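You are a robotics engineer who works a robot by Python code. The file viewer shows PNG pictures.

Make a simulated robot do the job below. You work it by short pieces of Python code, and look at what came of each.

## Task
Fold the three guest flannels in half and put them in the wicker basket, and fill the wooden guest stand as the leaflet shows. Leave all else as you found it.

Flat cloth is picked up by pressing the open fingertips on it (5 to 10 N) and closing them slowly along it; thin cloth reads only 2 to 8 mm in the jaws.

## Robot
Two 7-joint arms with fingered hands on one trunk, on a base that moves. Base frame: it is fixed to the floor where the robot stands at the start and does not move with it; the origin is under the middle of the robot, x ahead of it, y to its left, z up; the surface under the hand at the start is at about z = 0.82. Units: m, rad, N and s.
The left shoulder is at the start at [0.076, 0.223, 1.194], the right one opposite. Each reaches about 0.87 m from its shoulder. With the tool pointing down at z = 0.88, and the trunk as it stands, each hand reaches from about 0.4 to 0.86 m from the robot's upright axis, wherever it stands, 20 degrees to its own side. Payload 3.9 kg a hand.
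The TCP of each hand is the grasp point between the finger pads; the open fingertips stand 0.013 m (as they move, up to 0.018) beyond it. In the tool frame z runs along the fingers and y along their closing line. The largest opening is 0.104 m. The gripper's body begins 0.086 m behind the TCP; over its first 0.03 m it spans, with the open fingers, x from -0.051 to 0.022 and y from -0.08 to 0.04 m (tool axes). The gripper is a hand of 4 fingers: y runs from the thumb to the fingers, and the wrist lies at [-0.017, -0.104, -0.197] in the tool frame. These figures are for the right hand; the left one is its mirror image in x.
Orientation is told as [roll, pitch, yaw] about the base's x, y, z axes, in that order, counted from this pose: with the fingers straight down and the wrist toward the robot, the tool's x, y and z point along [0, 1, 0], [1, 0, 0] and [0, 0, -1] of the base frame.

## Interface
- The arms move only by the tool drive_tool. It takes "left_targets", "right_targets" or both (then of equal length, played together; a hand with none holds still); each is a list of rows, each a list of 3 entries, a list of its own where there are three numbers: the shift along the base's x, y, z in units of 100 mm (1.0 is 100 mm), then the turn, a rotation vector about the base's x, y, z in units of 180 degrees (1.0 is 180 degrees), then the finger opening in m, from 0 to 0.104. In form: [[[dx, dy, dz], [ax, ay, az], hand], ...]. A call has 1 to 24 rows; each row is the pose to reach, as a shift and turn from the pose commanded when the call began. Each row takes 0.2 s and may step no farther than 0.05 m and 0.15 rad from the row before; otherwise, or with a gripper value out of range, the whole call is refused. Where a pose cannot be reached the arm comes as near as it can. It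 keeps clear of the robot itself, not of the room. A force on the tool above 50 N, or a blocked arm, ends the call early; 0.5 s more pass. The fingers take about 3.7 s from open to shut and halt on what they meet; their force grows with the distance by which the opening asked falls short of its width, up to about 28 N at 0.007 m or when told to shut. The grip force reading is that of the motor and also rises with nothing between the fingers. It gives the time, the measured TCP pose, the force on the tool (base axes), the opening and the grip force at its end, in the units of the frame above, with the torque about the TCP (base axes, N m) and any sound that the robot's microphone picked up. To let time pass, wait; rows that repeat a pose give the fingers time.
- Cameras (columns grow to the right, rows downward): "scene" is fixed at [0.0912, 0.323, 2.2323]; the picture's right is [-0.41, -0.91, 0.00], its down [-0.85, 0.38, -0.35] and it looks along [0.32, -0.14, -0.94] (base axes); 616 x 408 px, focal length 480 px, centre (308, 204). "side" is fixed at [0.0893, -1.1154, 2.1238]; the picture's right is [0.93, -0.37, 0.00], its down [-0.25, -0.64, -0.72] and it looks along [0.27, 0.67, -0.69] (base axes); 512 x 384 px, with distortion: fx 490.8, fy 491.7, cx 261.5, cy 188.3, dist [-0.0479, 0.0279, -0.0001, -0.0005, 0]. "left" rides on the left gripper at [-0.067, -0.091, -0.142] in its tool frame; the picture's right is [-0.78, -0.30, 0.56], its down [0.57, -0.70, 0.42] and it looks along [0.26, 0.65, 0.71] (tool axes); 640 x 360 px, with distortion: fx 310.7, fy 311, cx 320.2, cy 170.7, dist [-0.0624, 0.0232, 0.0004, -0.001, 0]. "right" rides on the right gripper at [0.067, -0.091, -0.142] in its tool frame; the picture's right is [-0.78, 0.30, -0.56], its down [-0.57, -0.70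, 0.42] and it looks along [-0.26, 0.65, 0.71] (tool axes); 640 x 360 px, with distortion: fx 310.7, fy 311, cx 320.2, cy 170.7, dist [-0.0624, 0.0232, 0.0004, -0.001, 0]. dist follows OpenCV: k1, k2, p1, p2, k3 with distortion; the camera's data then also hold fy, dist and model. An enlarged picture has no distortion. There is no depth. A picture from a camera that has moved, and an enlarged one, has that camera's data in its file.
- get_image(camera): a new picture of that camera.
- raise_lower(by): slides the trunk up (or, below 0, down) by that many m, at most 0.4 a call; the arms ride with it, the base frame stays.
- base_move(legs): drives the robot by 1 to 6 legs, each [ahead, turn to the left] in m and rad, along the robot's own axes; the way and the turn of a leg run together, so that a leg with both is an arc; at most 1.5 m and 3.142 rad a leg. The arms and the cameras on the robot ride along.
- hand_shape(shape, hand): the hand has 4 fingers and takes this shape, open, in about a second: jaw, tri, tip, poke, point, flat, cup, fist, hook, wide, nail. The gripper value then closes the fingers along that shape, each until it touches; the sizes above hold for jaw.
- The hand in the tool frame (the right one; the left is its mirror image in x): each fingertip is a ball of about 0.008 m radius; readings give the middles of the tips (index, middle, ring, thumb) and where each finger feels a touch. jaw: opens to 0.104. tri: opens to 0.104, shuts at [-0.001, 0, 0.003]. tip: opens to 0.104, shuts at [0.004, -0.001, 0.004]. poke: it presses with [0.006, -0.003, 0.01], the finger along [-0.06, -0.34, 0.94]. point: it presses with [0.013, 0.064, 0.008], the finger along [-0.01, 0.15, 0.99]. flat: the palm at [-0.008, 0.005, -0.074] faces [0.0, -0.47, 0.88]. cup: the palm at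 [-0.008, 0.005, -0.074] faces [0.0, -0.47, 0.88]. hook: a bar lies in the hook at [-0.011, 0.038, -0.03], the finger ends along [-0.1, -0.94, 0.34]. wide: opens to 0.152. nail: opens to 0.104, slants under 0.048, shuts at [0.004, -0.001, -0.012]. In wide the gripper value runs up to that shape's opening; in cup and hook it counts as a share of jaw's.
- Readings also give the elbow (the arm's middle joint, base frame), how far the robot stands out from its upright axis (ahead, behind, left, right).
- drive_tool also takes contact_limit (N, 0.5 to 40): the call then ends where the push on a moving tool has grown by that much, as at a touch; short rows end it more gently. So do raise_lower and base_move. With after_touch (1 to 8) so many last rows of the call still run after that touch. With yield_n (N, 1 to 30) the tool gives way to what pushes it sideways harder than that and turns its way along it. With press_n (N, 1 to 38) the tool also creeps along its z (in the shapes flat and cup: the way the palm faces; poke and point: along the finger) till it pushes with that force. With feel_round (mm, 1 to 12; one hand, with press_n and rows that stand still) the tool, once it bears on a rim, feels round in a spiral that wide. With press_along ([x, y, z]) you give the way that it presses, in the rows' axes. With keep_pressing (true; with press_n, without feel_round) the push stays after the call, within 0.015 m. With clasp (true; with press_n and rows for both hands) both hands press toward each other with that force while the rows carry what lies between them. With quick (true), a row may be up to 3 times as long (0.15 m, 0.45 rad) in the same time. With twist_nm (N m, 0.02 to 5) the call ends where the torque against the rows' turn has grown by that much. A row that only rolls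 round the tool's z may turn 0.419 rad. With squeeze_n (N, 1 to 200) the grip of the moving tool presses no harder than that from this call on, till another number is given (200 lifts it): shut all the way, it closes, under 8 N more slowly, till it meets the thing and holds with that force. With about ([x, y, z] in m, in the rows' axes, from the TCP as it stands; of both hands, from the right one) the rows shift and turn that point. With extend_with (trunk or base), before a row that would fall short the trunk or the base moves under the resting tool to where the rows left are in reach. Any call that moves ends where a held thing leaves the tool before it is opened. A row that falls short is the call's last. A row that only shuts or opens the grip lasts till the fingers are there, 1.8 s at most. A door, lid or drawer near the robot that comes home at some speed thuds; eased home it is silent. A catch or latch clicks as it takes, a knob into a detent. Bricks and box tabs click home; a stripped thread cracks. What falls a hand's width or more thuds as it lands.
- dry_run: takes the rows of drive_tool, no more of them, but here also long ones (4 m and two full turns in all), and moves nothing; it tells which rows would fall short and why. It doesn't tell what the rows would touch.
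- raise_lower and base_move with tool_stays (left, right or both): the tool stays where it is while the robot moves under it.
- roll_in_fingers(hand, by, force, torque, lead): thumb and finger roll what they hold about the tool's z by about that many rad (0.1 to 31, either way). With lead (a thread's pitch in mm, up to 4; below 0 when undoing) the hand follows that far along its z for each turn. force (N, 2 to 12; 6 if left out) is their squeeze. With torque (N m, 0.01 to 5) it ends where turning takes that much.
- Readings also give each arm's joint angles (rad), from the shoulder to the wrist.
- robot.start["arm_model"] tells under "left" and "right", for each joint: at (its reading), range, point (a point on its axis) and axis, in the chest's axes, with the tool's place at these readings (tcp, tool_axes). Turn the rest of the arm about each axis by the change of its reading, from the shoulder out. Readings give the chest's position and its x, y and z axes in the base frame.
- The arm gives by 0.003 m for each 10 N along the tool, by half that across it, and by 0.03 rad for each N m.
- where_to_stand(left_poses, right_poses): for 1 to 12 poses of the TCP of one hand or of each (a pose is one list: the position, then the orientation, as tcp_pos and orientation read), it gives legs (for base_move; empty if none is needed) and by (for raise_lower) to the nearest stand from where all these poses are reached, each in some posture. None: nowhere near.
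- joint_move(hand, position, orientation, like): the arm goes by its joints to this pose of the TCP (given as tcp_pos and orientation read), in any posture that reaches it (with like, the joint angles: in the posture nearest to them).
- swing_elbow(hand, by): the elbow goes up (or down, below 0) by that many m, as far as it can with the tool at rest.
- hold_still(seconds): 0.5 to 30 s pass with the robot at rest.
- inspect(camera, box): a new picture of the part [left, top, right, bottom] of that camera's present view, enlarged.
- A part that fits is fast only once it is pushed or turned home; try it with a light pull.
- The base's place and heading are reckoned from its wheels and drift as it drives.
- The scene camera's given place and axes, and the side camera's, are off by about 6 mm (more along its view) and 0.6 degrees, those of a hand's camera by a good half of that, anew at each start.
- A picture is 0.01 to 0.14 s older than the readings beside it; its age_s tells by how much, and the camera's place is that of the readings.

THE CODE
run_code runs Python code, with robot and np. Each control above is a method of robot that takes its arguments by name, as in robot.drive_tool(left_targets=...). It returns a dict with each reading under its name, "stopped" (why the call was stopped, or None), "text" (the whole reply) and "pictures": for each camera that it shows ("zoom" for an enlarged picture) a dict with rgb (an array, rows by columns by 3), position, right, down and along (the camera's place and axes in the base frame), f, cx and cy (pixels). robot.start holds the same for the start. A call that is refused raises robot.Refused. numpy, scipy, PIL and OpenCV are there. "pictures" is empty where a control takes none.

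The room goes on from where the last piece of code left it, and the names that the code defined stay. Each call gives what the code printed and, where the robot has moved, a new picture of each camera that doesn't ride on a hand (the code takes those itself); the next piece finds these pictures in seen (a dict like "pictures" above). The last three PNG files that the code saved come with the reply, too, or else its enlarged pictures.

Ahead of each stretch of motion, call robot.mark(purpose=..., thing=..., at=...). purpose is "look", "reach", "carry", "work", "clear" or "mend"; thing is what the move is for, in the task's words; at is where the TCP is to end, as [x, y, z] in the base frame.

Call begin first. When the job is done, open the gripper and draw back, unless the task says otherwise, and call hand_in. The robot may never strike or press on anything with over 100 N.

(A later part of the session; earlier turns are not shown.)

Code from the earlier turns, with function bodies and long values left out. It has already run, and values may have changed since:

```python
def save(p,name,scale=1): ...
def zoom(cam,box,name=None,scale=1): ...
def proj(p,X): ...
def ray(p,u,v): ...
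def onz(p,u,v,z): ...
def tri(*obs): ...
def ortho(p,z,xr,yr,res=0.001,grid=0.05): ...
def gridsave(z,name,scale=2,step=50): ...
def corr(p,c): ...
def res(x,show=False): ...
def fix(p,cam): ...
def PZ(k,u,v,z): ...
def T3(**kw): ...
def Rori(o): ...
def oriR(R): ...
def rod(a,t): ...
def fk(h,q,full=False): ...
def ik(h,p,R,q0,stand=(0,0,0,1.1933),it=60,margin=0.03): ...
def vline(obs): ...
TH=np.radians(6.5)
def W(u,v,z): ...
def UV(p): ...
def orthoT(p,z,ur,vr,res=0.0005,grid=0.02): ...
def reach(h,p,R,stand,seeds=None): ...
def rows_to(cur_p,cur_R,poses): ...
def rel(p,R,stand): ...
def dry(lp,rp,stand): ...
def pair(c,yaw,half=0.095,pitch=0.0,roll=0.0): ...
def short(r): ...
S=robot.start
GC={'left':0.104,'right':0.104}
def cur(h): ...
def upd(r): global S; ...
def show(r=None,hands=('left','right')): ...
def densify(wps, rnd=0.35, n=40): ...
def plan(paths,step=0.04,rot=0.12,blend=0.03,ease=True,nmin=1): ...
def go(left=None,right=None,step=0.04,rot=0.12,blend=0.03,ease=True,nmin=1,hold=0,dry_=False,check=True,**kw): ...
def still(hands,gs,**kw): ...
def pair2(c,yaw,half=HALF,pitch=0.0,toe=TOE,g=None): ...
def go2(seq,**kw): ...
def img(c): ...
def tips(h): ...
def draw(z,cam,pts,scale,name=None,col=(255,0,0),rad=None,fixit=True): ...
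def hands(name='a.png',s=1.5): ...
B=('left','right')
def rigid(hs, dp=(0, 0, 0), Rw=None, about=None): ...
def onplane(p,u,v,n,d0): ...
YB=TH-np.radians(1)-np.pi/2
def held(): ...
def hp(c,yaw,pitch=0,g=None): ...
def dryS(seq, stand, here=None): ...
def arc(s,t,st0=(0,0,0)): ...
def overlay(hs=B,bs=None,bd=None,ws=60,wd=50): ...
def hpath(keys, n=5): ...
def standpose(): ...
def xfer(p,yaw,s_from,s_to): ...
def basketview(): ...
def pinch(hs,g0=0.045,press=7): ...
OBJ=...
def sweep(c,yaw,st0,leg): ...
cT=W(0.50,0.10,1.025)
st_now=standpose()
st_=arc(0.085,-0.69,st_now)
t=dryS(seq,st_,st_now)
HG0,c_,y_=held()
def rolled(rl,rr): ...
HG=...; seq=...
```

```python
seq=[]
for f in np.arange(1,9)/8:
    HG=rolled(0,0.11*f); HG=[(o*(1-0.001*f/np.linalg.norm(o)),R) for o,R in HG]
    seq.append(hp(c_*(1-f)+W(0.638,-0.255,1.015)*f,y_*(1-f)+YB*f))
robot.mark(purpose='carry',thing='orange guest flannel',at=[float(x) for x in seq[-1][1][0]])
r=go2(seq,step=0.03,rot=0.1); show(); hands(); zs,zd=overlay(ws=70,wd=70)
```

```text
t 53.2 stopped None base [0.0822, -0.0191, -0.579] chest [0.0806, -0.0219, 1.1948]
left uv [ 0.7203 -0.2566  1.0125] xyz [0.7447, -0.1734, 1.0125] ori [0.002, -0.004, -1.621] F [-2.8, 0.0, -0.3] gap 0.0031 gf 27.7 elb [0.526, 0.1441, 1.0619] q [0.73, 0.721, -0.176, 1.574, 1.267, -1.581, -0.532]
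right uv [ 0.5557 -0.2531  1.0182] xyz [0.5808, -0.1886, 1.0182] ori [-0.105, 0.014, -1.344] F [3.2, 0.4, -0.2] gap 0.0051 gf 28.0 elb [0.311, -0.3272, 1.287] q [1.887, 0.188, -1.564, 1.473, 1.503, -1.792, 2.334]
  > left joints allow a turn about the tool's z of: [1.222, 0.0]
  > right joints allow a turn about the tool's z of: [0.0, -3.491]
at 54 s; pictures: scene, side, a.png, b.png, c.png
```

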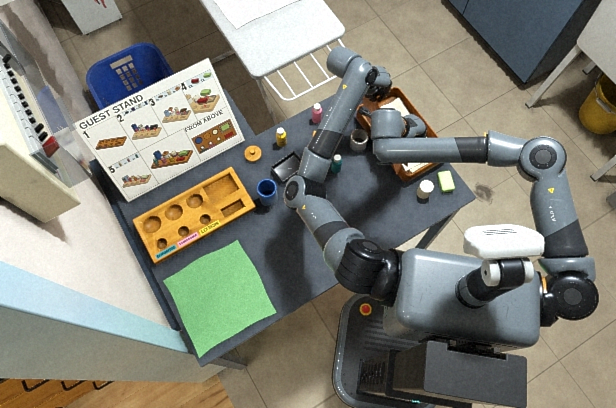

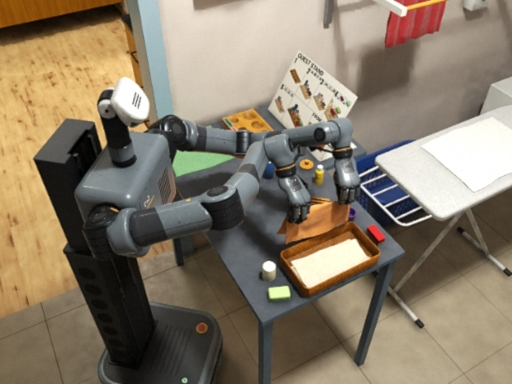

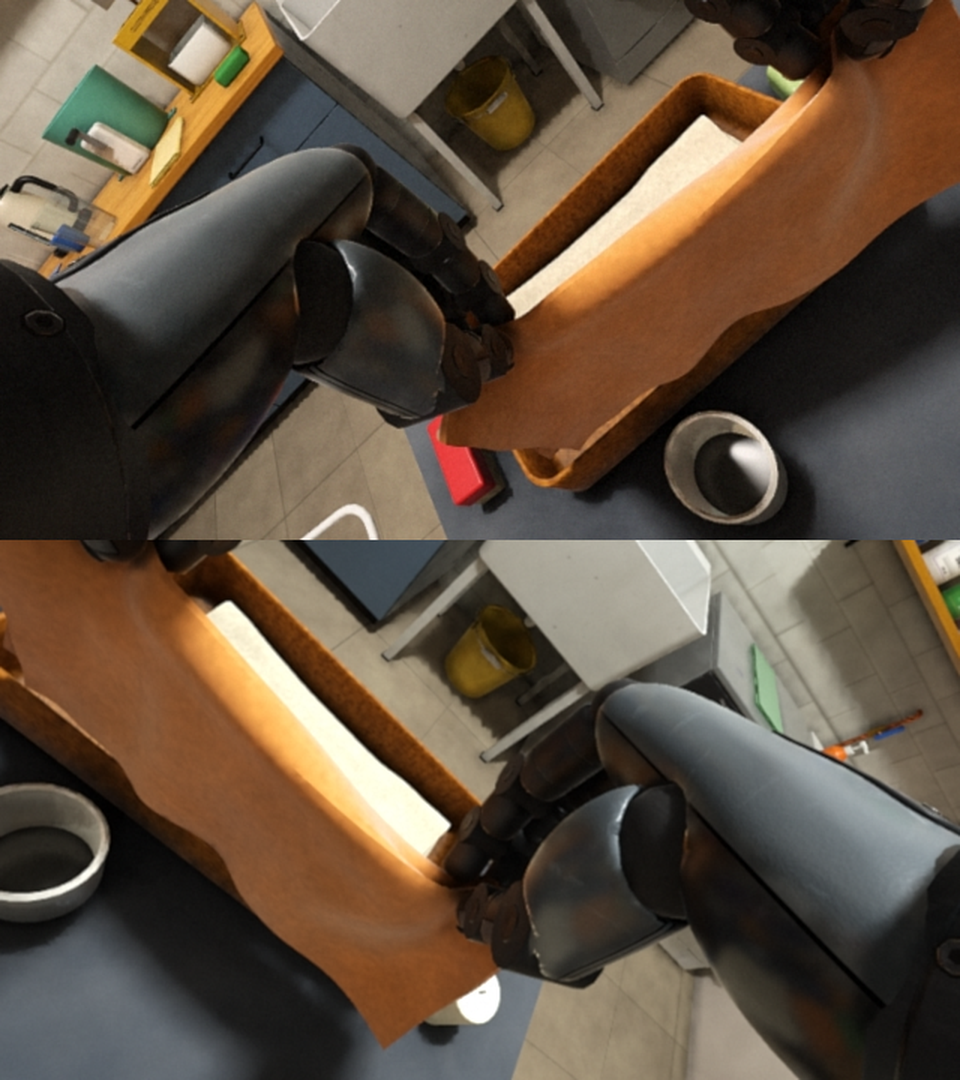

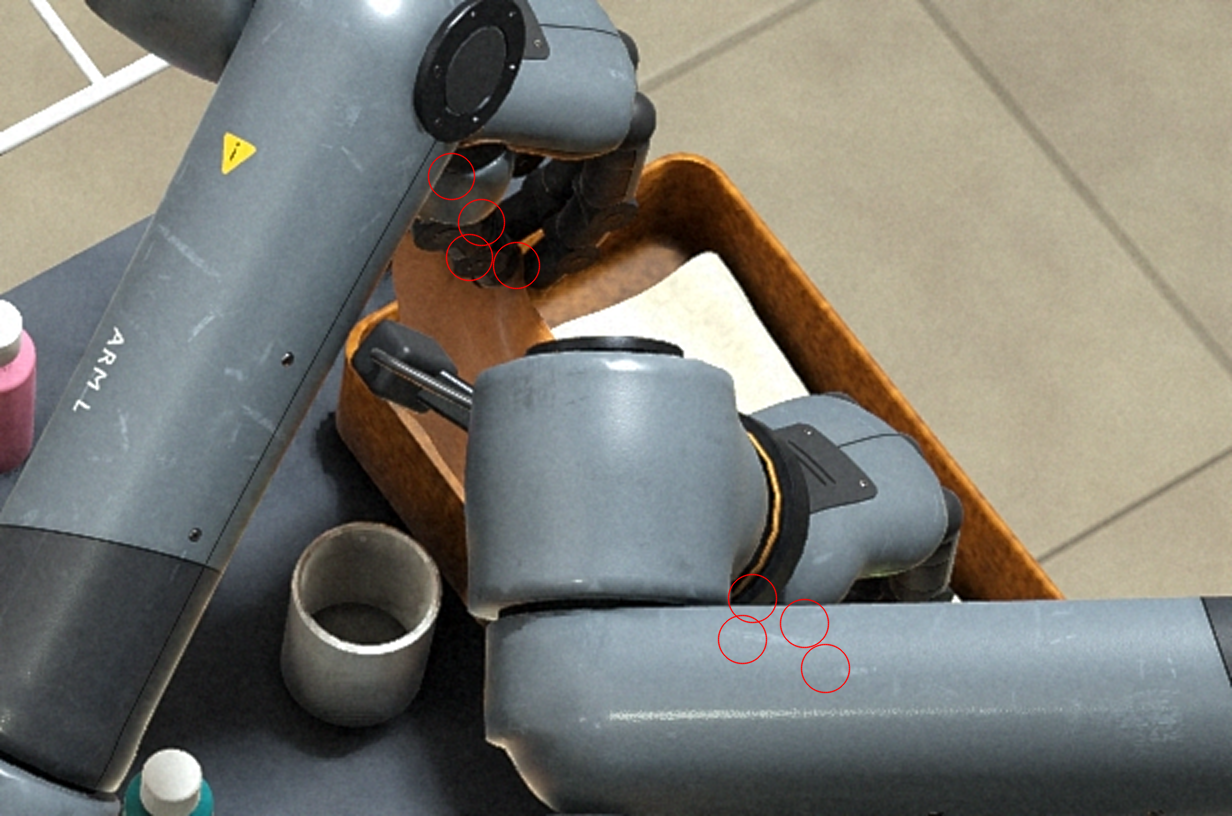

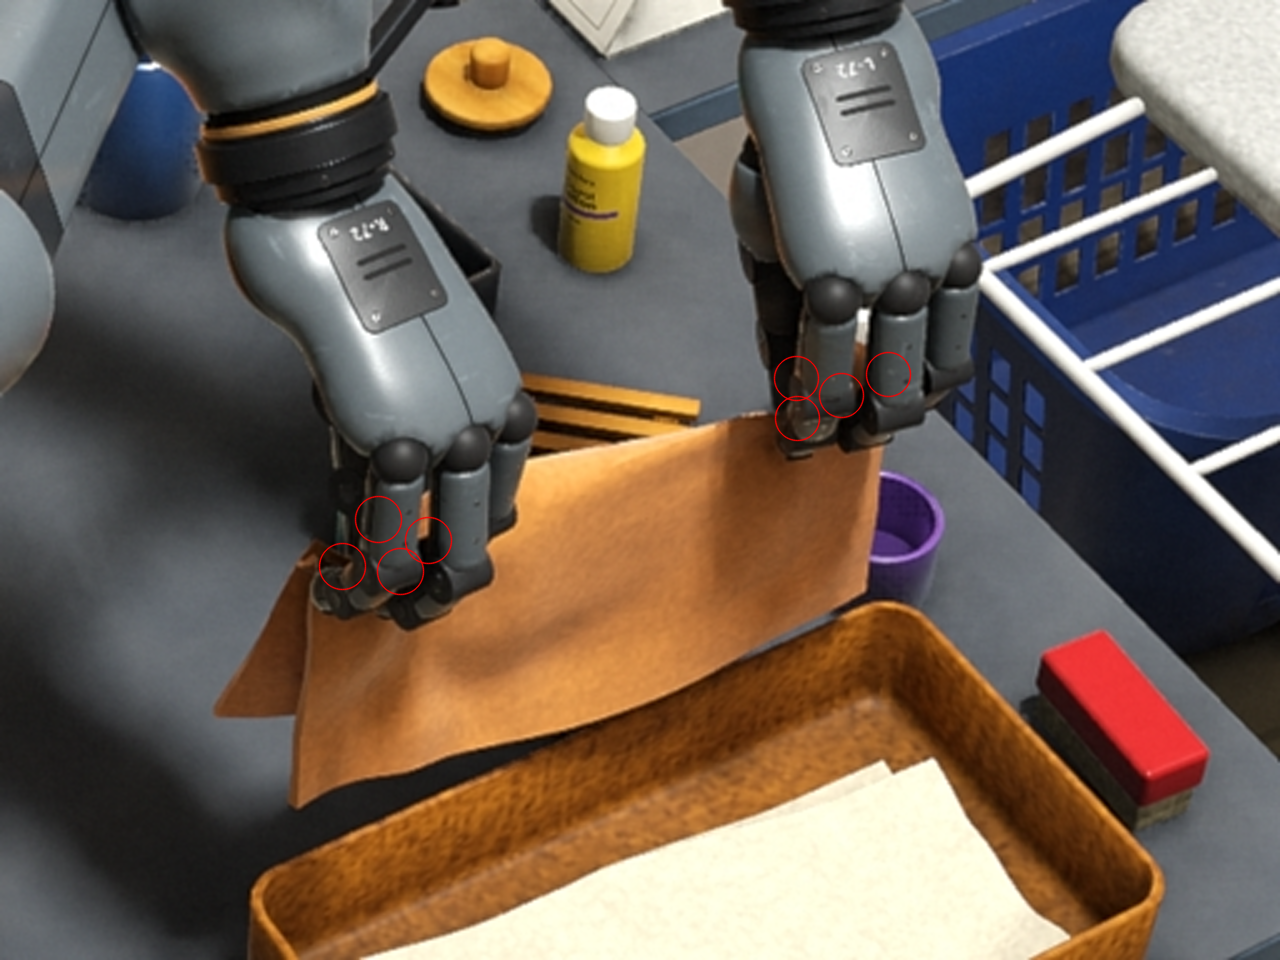

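```python
HG,c_,y_=held(); HG=[(o*(1-0.002/np.linalg.norm(o)),R) for o,R in HG]
seq=[hp(W(0.639,v_,z),YB) for v_,z in[(-0.275,0.998),(-0.286,0.968),(-0.308,0.945),(-0.342,0.921),(-0.37,0.893),(-0.384,0.869)]]
robot.mark(purpose='carry',thing='orange guest flannel',at=[float(x) for x in seq[-1][1][0]])
r=go2(seq,step=0.014,blend=0.01); show(); hands(); overlay(ws=60,wd=65);
```

```text
t 57.9 stopped None base [0.0822, -0.0191, -0.579] chest [0.0793, -0.0209, 1.1945]
left uv [ 0.7193 -0.3839  0.8708] xyz [0.7581, -0.3, 0.8708] ori [0.003, -0.007, -1.615] F [-3.5, 4.4, 6.8] gap 0.0031 gf 27.9 elb [0.514, 0.0349, 1.0609] q [0.918, 0.407, -0.422, 0.986, 1.117, -1.222, -0.728]
right uv [ 0.5577 -0.3812  0.8726] xyz [0.5973, -0.3156, 0.8726] ori [-0.107, 0.012, -1.339] F [2.0, 0.0, 0.0] gap 0.0051 gf 28.0 elb [0.3002, -0.3791, 1.2129] q [1.627, 0.276, -1.817, 1.386, 1.26, -1.501, 2.239]
  > left_touch: [-, [0.0117, 0.0273, 0.0016], -, -]
  > left joints allow a turn about the tool's z of: [0.175, -0.175]
  > right joints allow a turn about the tool's z of: [0.349, -1.571]
at 58 s; pictures: scene, side, a.png, b.png, c.png
```

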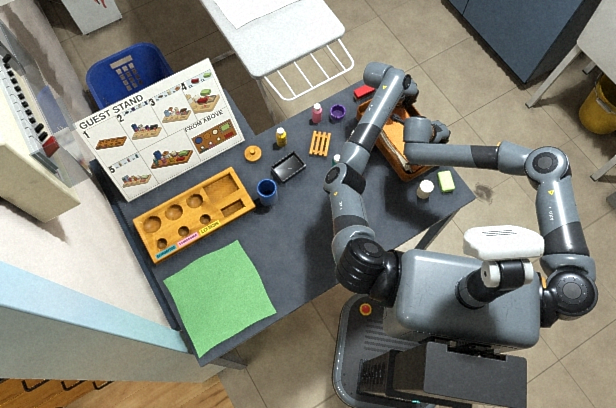

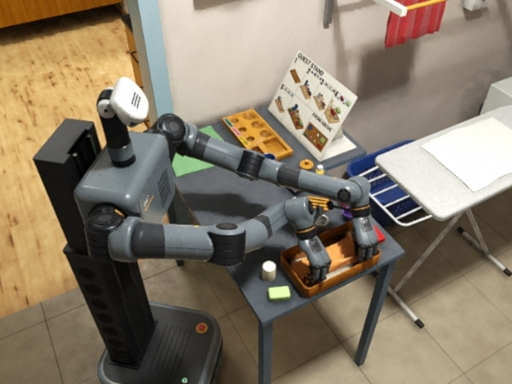

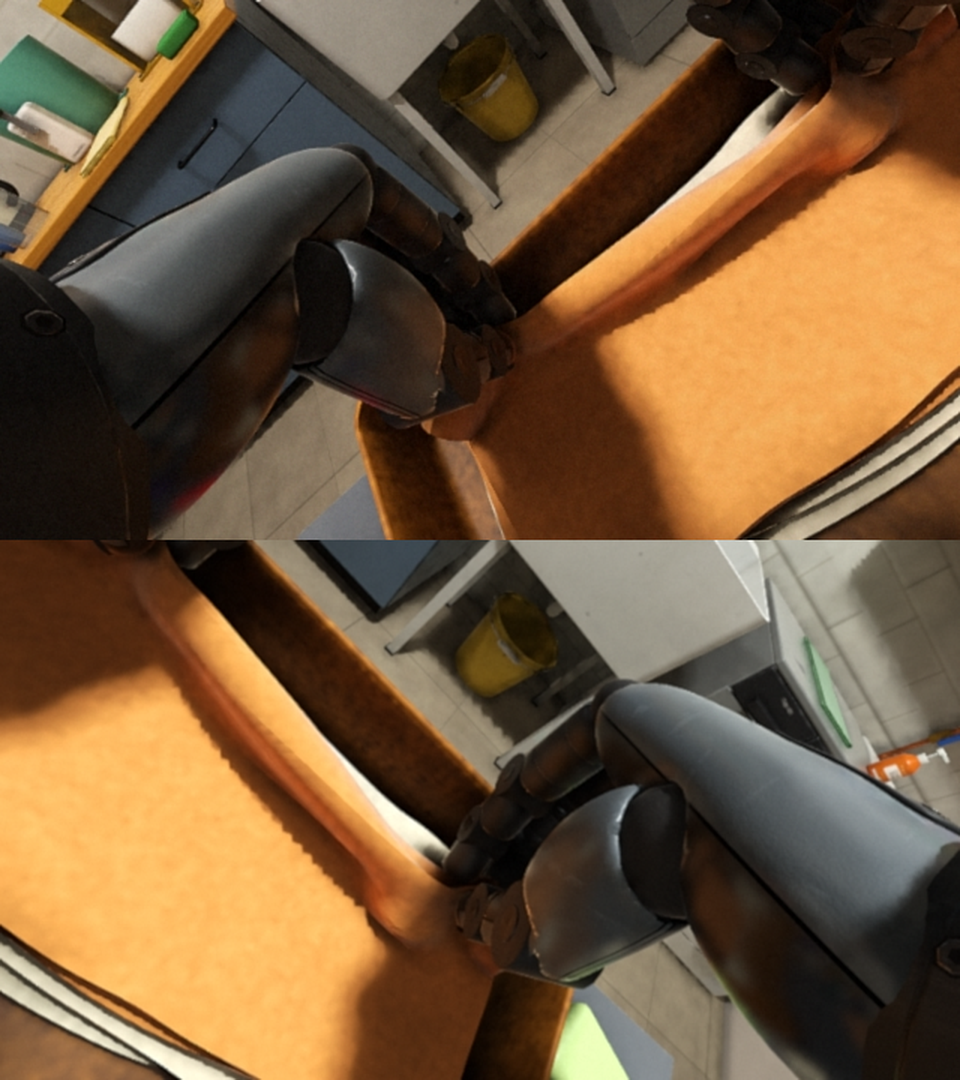

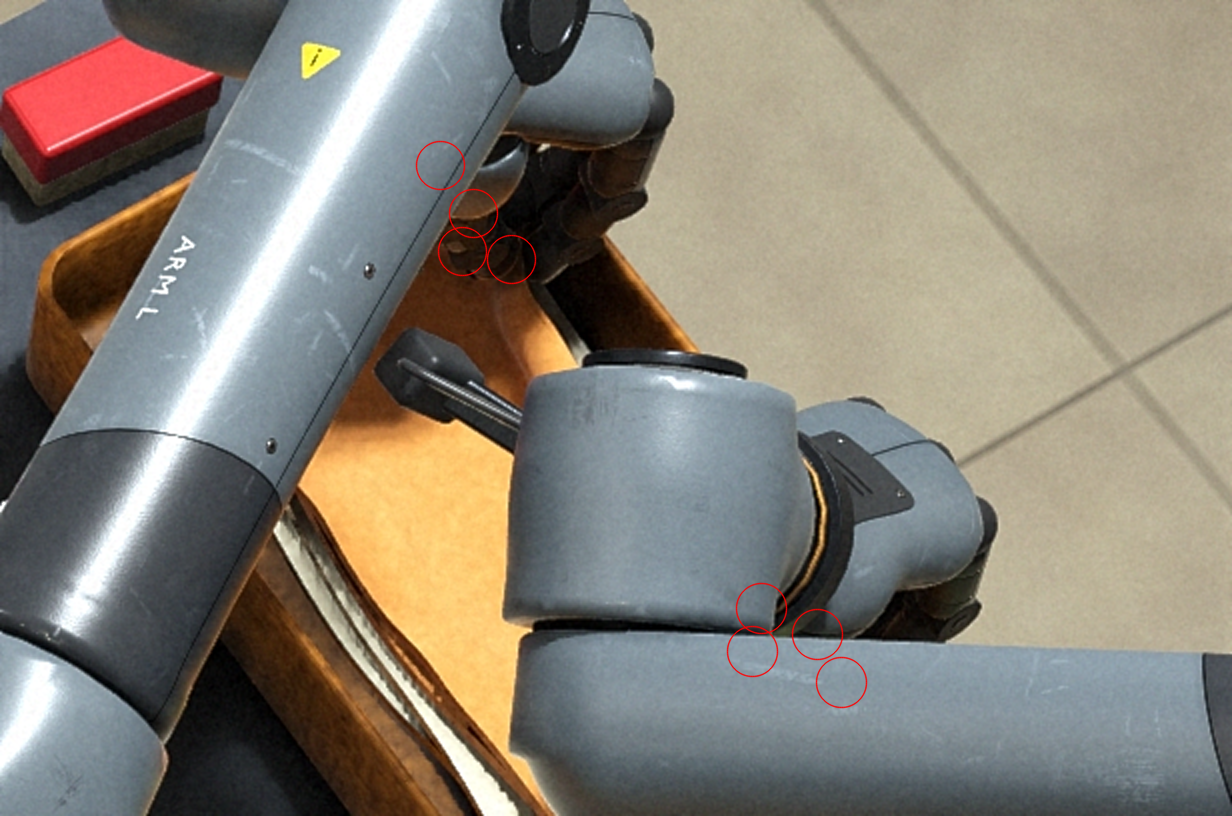

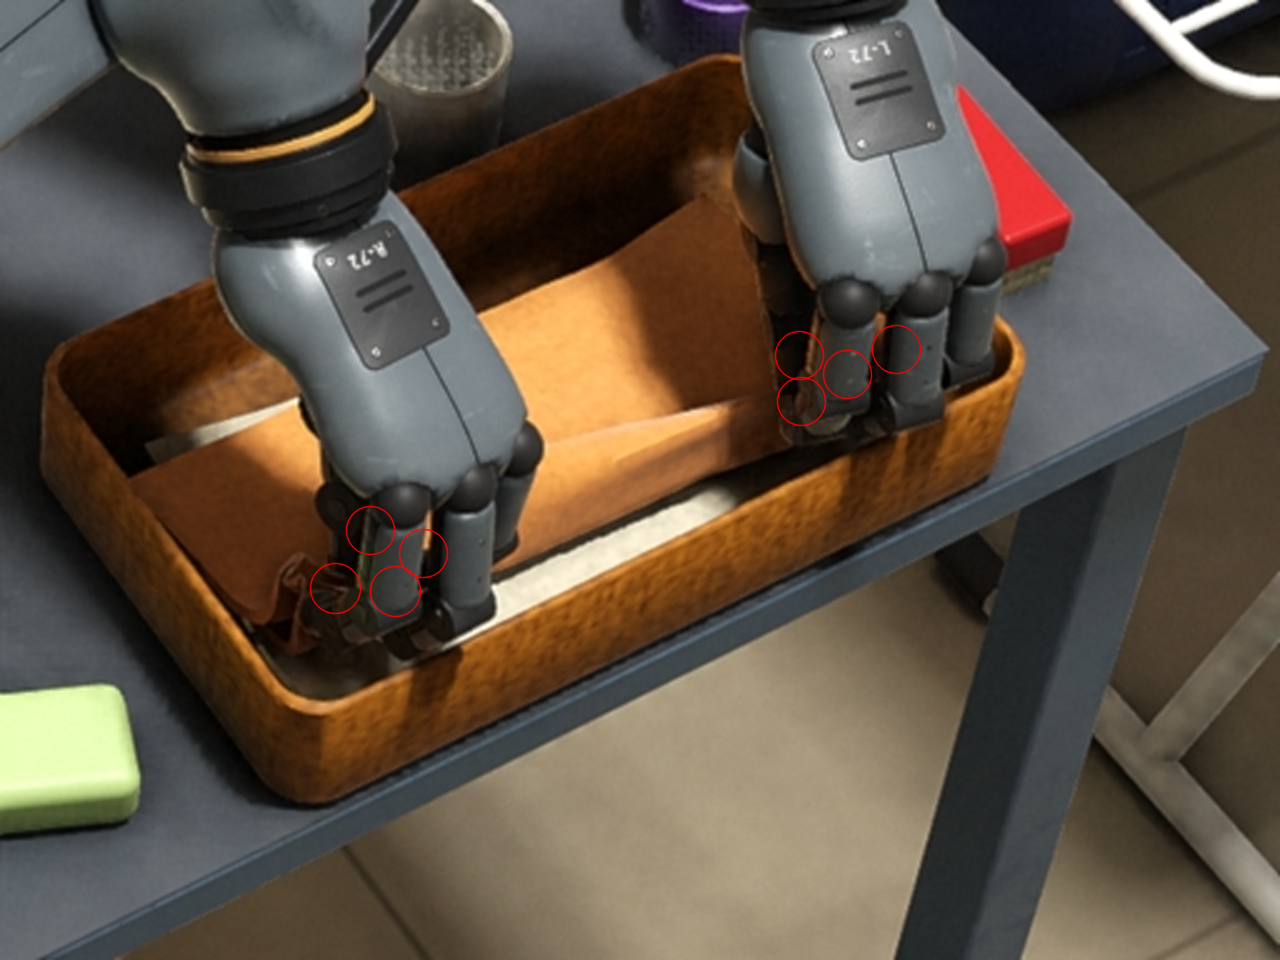

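```python
HG,c_,y_=held(); c0=UV(c_); st_now=standpose()
rel_seq=[hp(W(c0[0],c0[1]+dv,c0[2]+dz),YB,0,g) for dv,dz,g in[(0.001,0.007,0),(-0.002,0.013,0),(-0.005,0.014,0.014),(-0.008,0.016,0.026),(-0.012,0.02,0.03)]]
# next stance for the green flannel
for leg in [(-0.06,1.1),(-0.06,1.2),(-0.03,1.2),(-0.1,1.1)]:
    s2=arc(*leg,st_now); print(leg,np.round(s2,3),[np.round(xfer(W(0.478,vv,0.9),TH,s2,(0,0,0))[0],3) for vv in(0.409,0.34)])
robot.mark(purpose='clear',thing='orange guest flannel',at=[0.58,-0.25,0.97])
r=upd(robot.drive_tool(**{h+'_targets':rows_to(*cur(h),[a[i] for a in rel_seq]) for i,h in enumerate(B)})); GC.update(left=0.03,right=0.03); show()
hands(); zoom('side',[270,212,390,305],'c.png',2.5);
```

```text
(-0.06, 1.1) [ 0.022 -0.019  0.523] [array([0.592, 0.213, 0.9  ]), array([0.564, 0.149, 0.9  ])]
(-0.06, 1.2) [ 0.023 -0.022  0.623] [array([0.611, 0.155, 0.9  ]), array([0.578, 0.095, 0.9  ])]
(-0.03, 1.2) [ 0.051 -0.022  0.623] [array([0.588, 0.171, 0.9  ]), array([0.554, 0.111, 0.9  ])]
(-0.1, 1.1) [-0.016 -0.018  0.523] [array([0.624, 0.193, 0.9  ]), array([0.597, 0.13 , 0.9  ])]
t 59.4 stopped None base [0.0822, -0.0191, -0.579] chest [0.0803, -0.0221, 1.1975]
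left uv [ 0.7199 -0.3963  0.8864] xyz [0.7601, -0.3123, 0.8864] ori [0.0, 0.0, -1.616] F [0.7, 0.0, -0.2] gap 0.0272 gf 0.1 elb [0.5159, 0.0231, 1.0751] q [0.967, 0.391, -0.428, 0.941, 1.117, -1.232, -0.721]
right uv [ 0.5578 -0.3941  0.8917] xyz [0.5988, -0.3284, 0.8917] ori [-0.107, 0.016, -1.338] F [0.0, -0.1, -0.4] gap 0.0269 gf 0.0 elb [0.2959, -0.387, 1.2269] q [1.651, 0.314, -1.805, 1.408, 1.276, -1.506, 2.215]
  > left joints allow a turn about the tool's z of: [0.175, -0.175]
  > right joints allow a turn about the tool's z of: [0.349, -1.571]
at 59 s; pictures: scene, side, a.png, c.png
```

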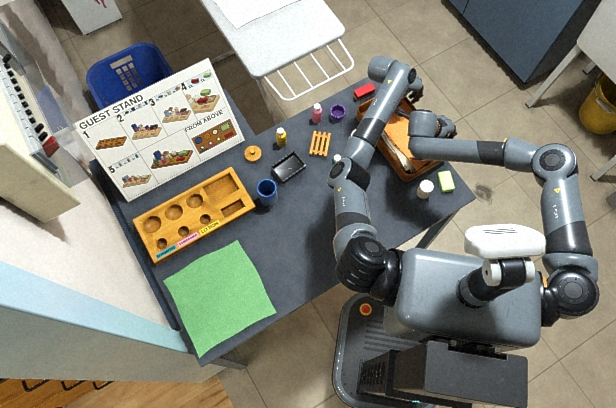

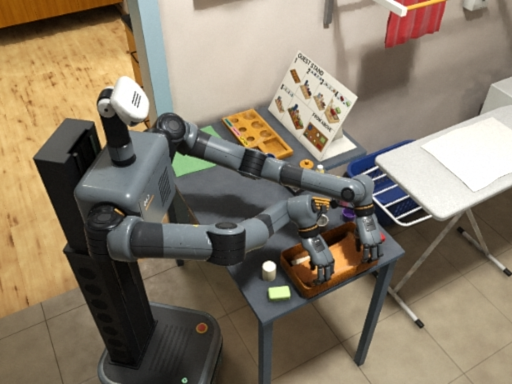

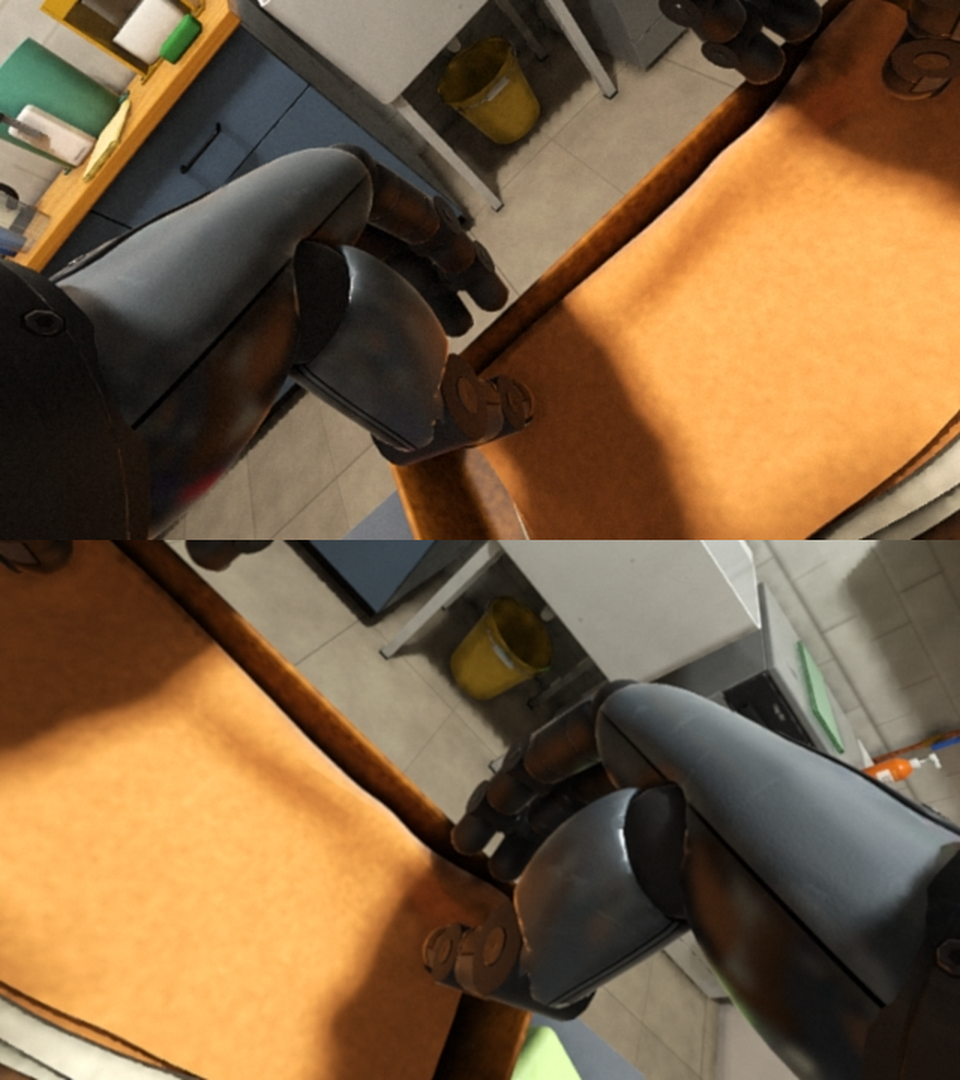

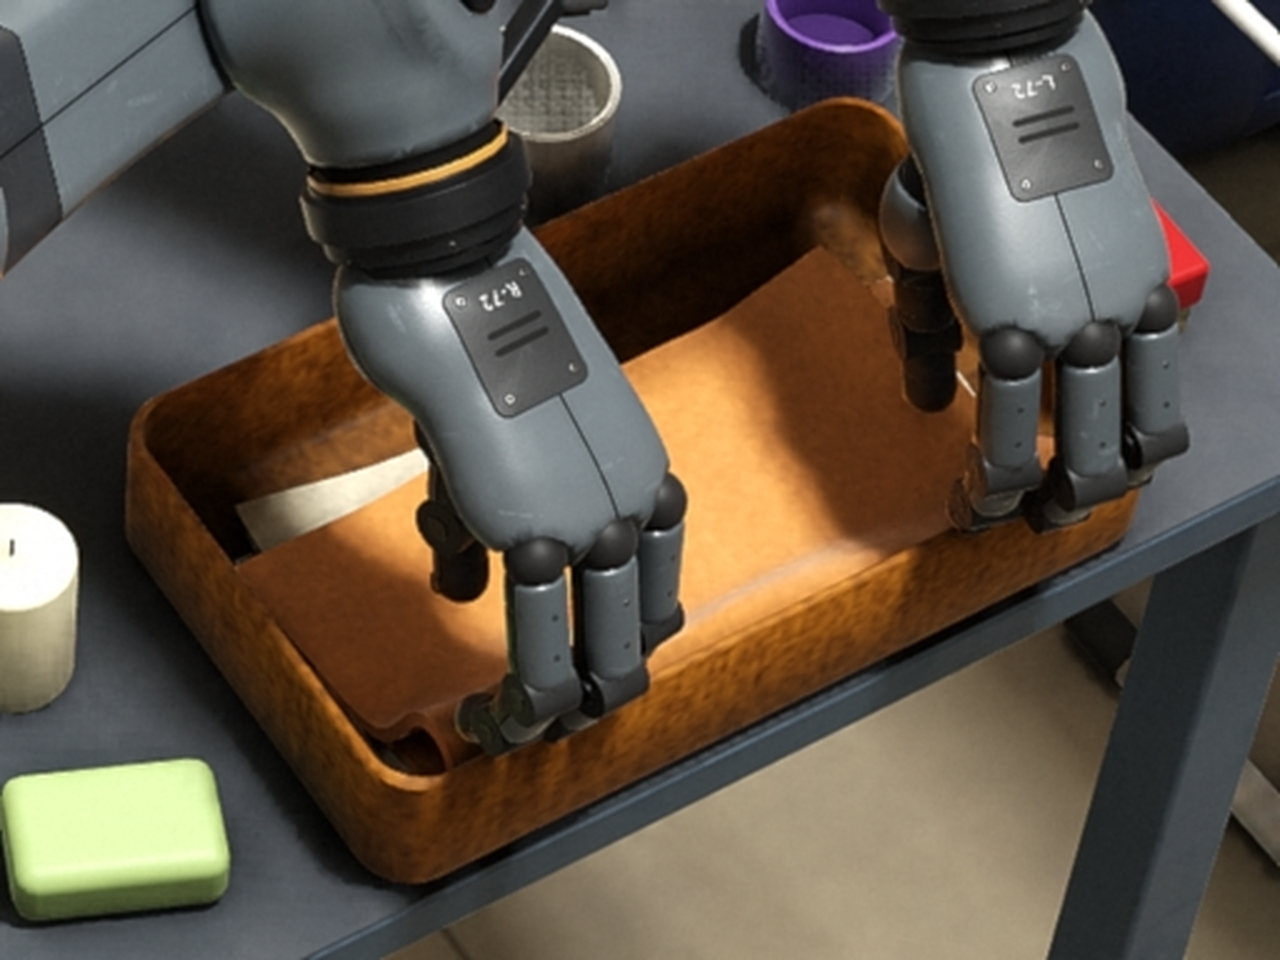

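```python
st_now=standpose(); YG=TH+np.pi/2; cG=W(0.4795,0.4145,0)
def path2(keys,n=4,g=0.045):
    out=[]
    for a,b in zip(keys[:-1],keys[1:]):
        for f in np.arange(1,n+1)/n: out.append(pair2(a[0]*(1-f)+b[0]*f,a[1]*(1-f)+b[1]*f,g=g))
    return out
cb=(cur('left')[0]+cur('right')[0])/2
for hd in [0.75,0.85,0.95,1.05]:
    s2=(st_now[0],st_now[1],hd); X=lambda c,y: xfer(c,y,s2,st_now)
    keys=[(cb,YB),(cb+[0,0,0.05],YB),X(cG+[0,0,0.97],YG),X(cG+[0,0,0.83],YG),X(cG+[0,0,0.96],YG),xfer(np.array([0.5,0.13,1.025]),0,(0,0,0),st_now)]
    print(hd,UV(keys[2][0]),np.round(xfer(cG,YG,s2,(0,0,0))[0],3),dryS(path2(keys),(0,0,0)))
```

```text
0.75 [ 0.6065 -0.3142  0.97  ] [0.588 0.119 0.   ] every row is in reach 
0.85 [ 0.5756 -0.3656  0.97  ] [0.597 0.06  0.   ] every row is in reach 
0.95 [ 0.5397 -0.4137  0.97  ] [ 0.6 -0.   0. ] every row is in reach 
1.05 [ 0.4992 -0.458   0.97  ] [ 0.597 -0.06   0.   ] every row is in reach
at 59 s; pictures: scene, side
```

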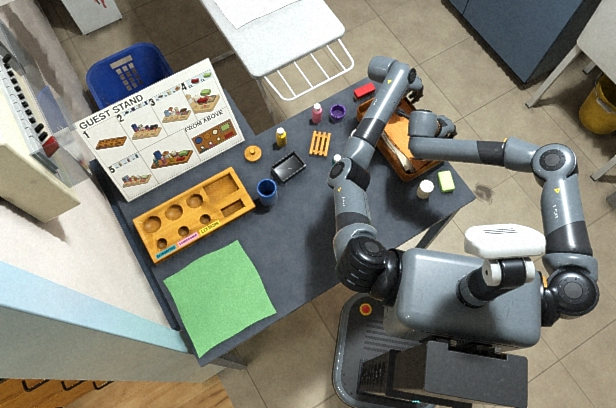

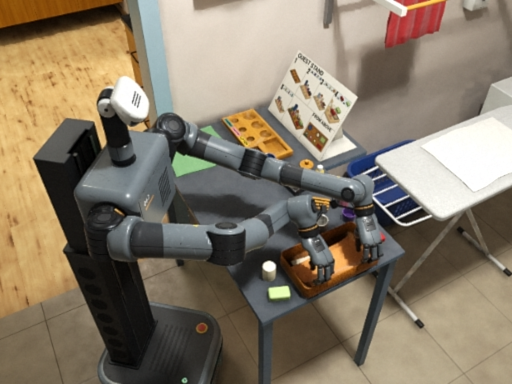

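```python
s2=(st_now[0],st_now[1],0.78); X=lambda c,y: xfer(c,y,s2,st_now)
keys=[(cb,YB),(cb+W(0,0.005,0.055),YB+0.03),X(cG+[0,0,0.975],YG)]
seq=path2(keys,n=6)[5:]
robot.mark(purpose='reach',thing='green guest flannel',at=[float(x) for x in pair2(cG+[0,0,0.845],YG)[1][0]])
r=go2(seq,step=0.035,rot=0.13); show()
for h in B: print(h,'elbow after turn',xfer(S[h+'_elbow'],0,standpose(),s2)[0].round(3))
basketview();
```

```text
t 63.4 stopped None base [0.0822, -0.0191, -0.579] chest [0.0805, -0.0223, 1.1944]
left uv [ 0.5791 -0.2472  0.9748] xyz [0.6034, -0.1801, 0.9748] ori [0.0, 0.002, 0.183] F [0.3, 0.0, -0.3] gap 0.0435 gf 0.1 elb [0.3479, 0.02, 0.9361] q [0.379, -0.075, -0.374, 1.951, -0.586, -2.009, 0.92]
right uv [ 0.6156 -0.4134  0.9749] xyz [0.6584, -0.3411, 0.9749] ori [0.004, -0.002, 0.464] F [0.3, 0.3, -0.3] gap 0.0439 gf 0.1 elb [0.2351, -0.4628, 1.2559] q [1.642, 0.67, -1.614, 1.412, 1.82, -0.658, -0.038]
  > left joints allow a turn about the tool's z of: [4.538, 0.0]
  > right joints allow a turn about the tool's z of: [0.524, -0.698]
left elbow after turn [0.096 0.248 0.936]
right elbow after turn [0.544 0.036 1.256]
at 63 s; pictures: scene, side, b.png, c.png
```

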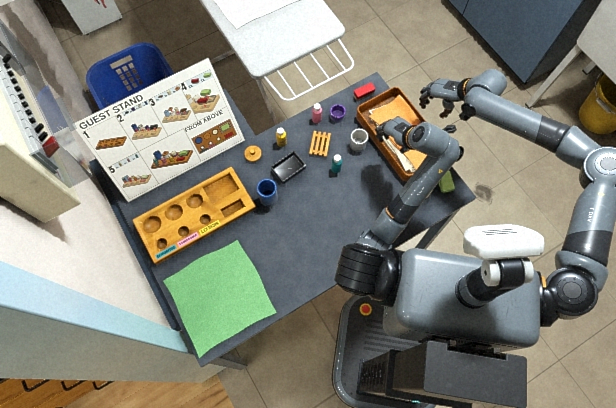

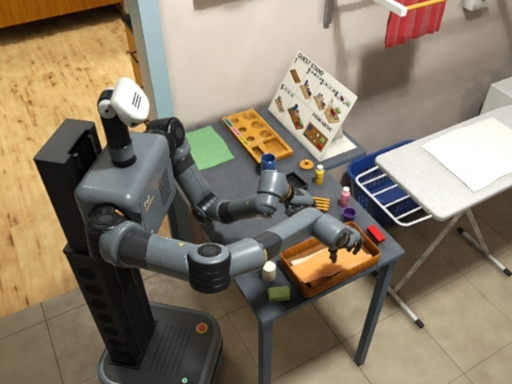

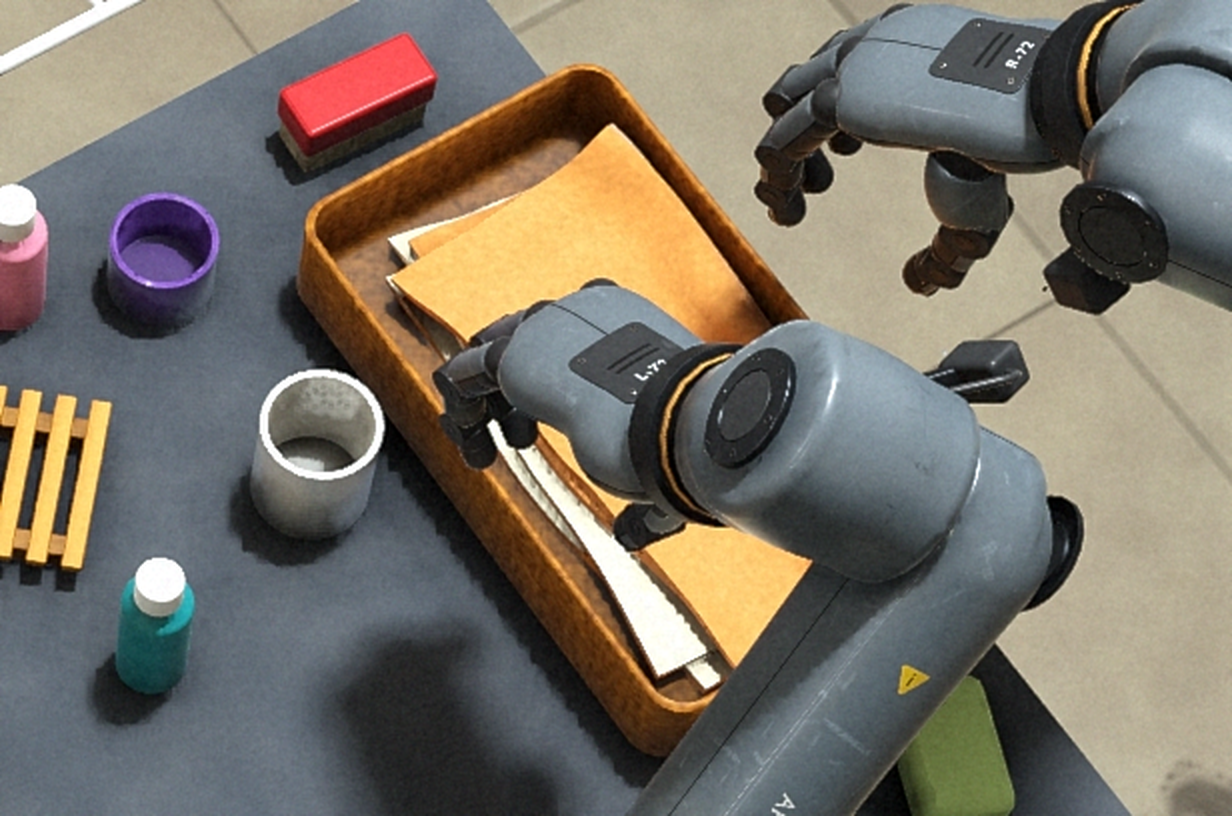

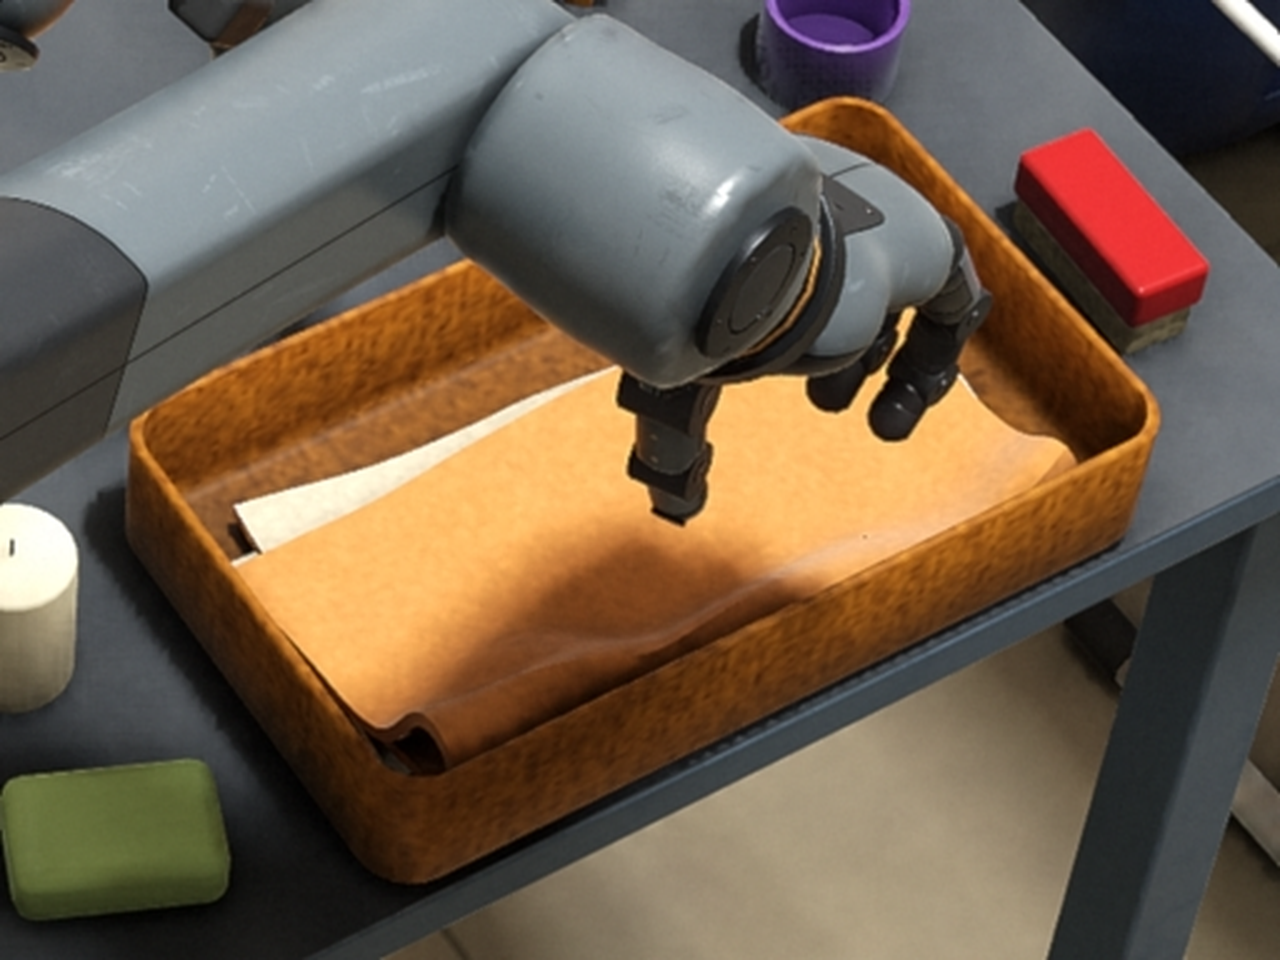

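```python
a,b=hands(s=1.8); zoom('side',[280,255,340,300],'b.png',2); zoom('scene',[355,90,425,140],'c.png',2);
```

```text
at 63 s; pictures: a.png, b.png, c.png
```

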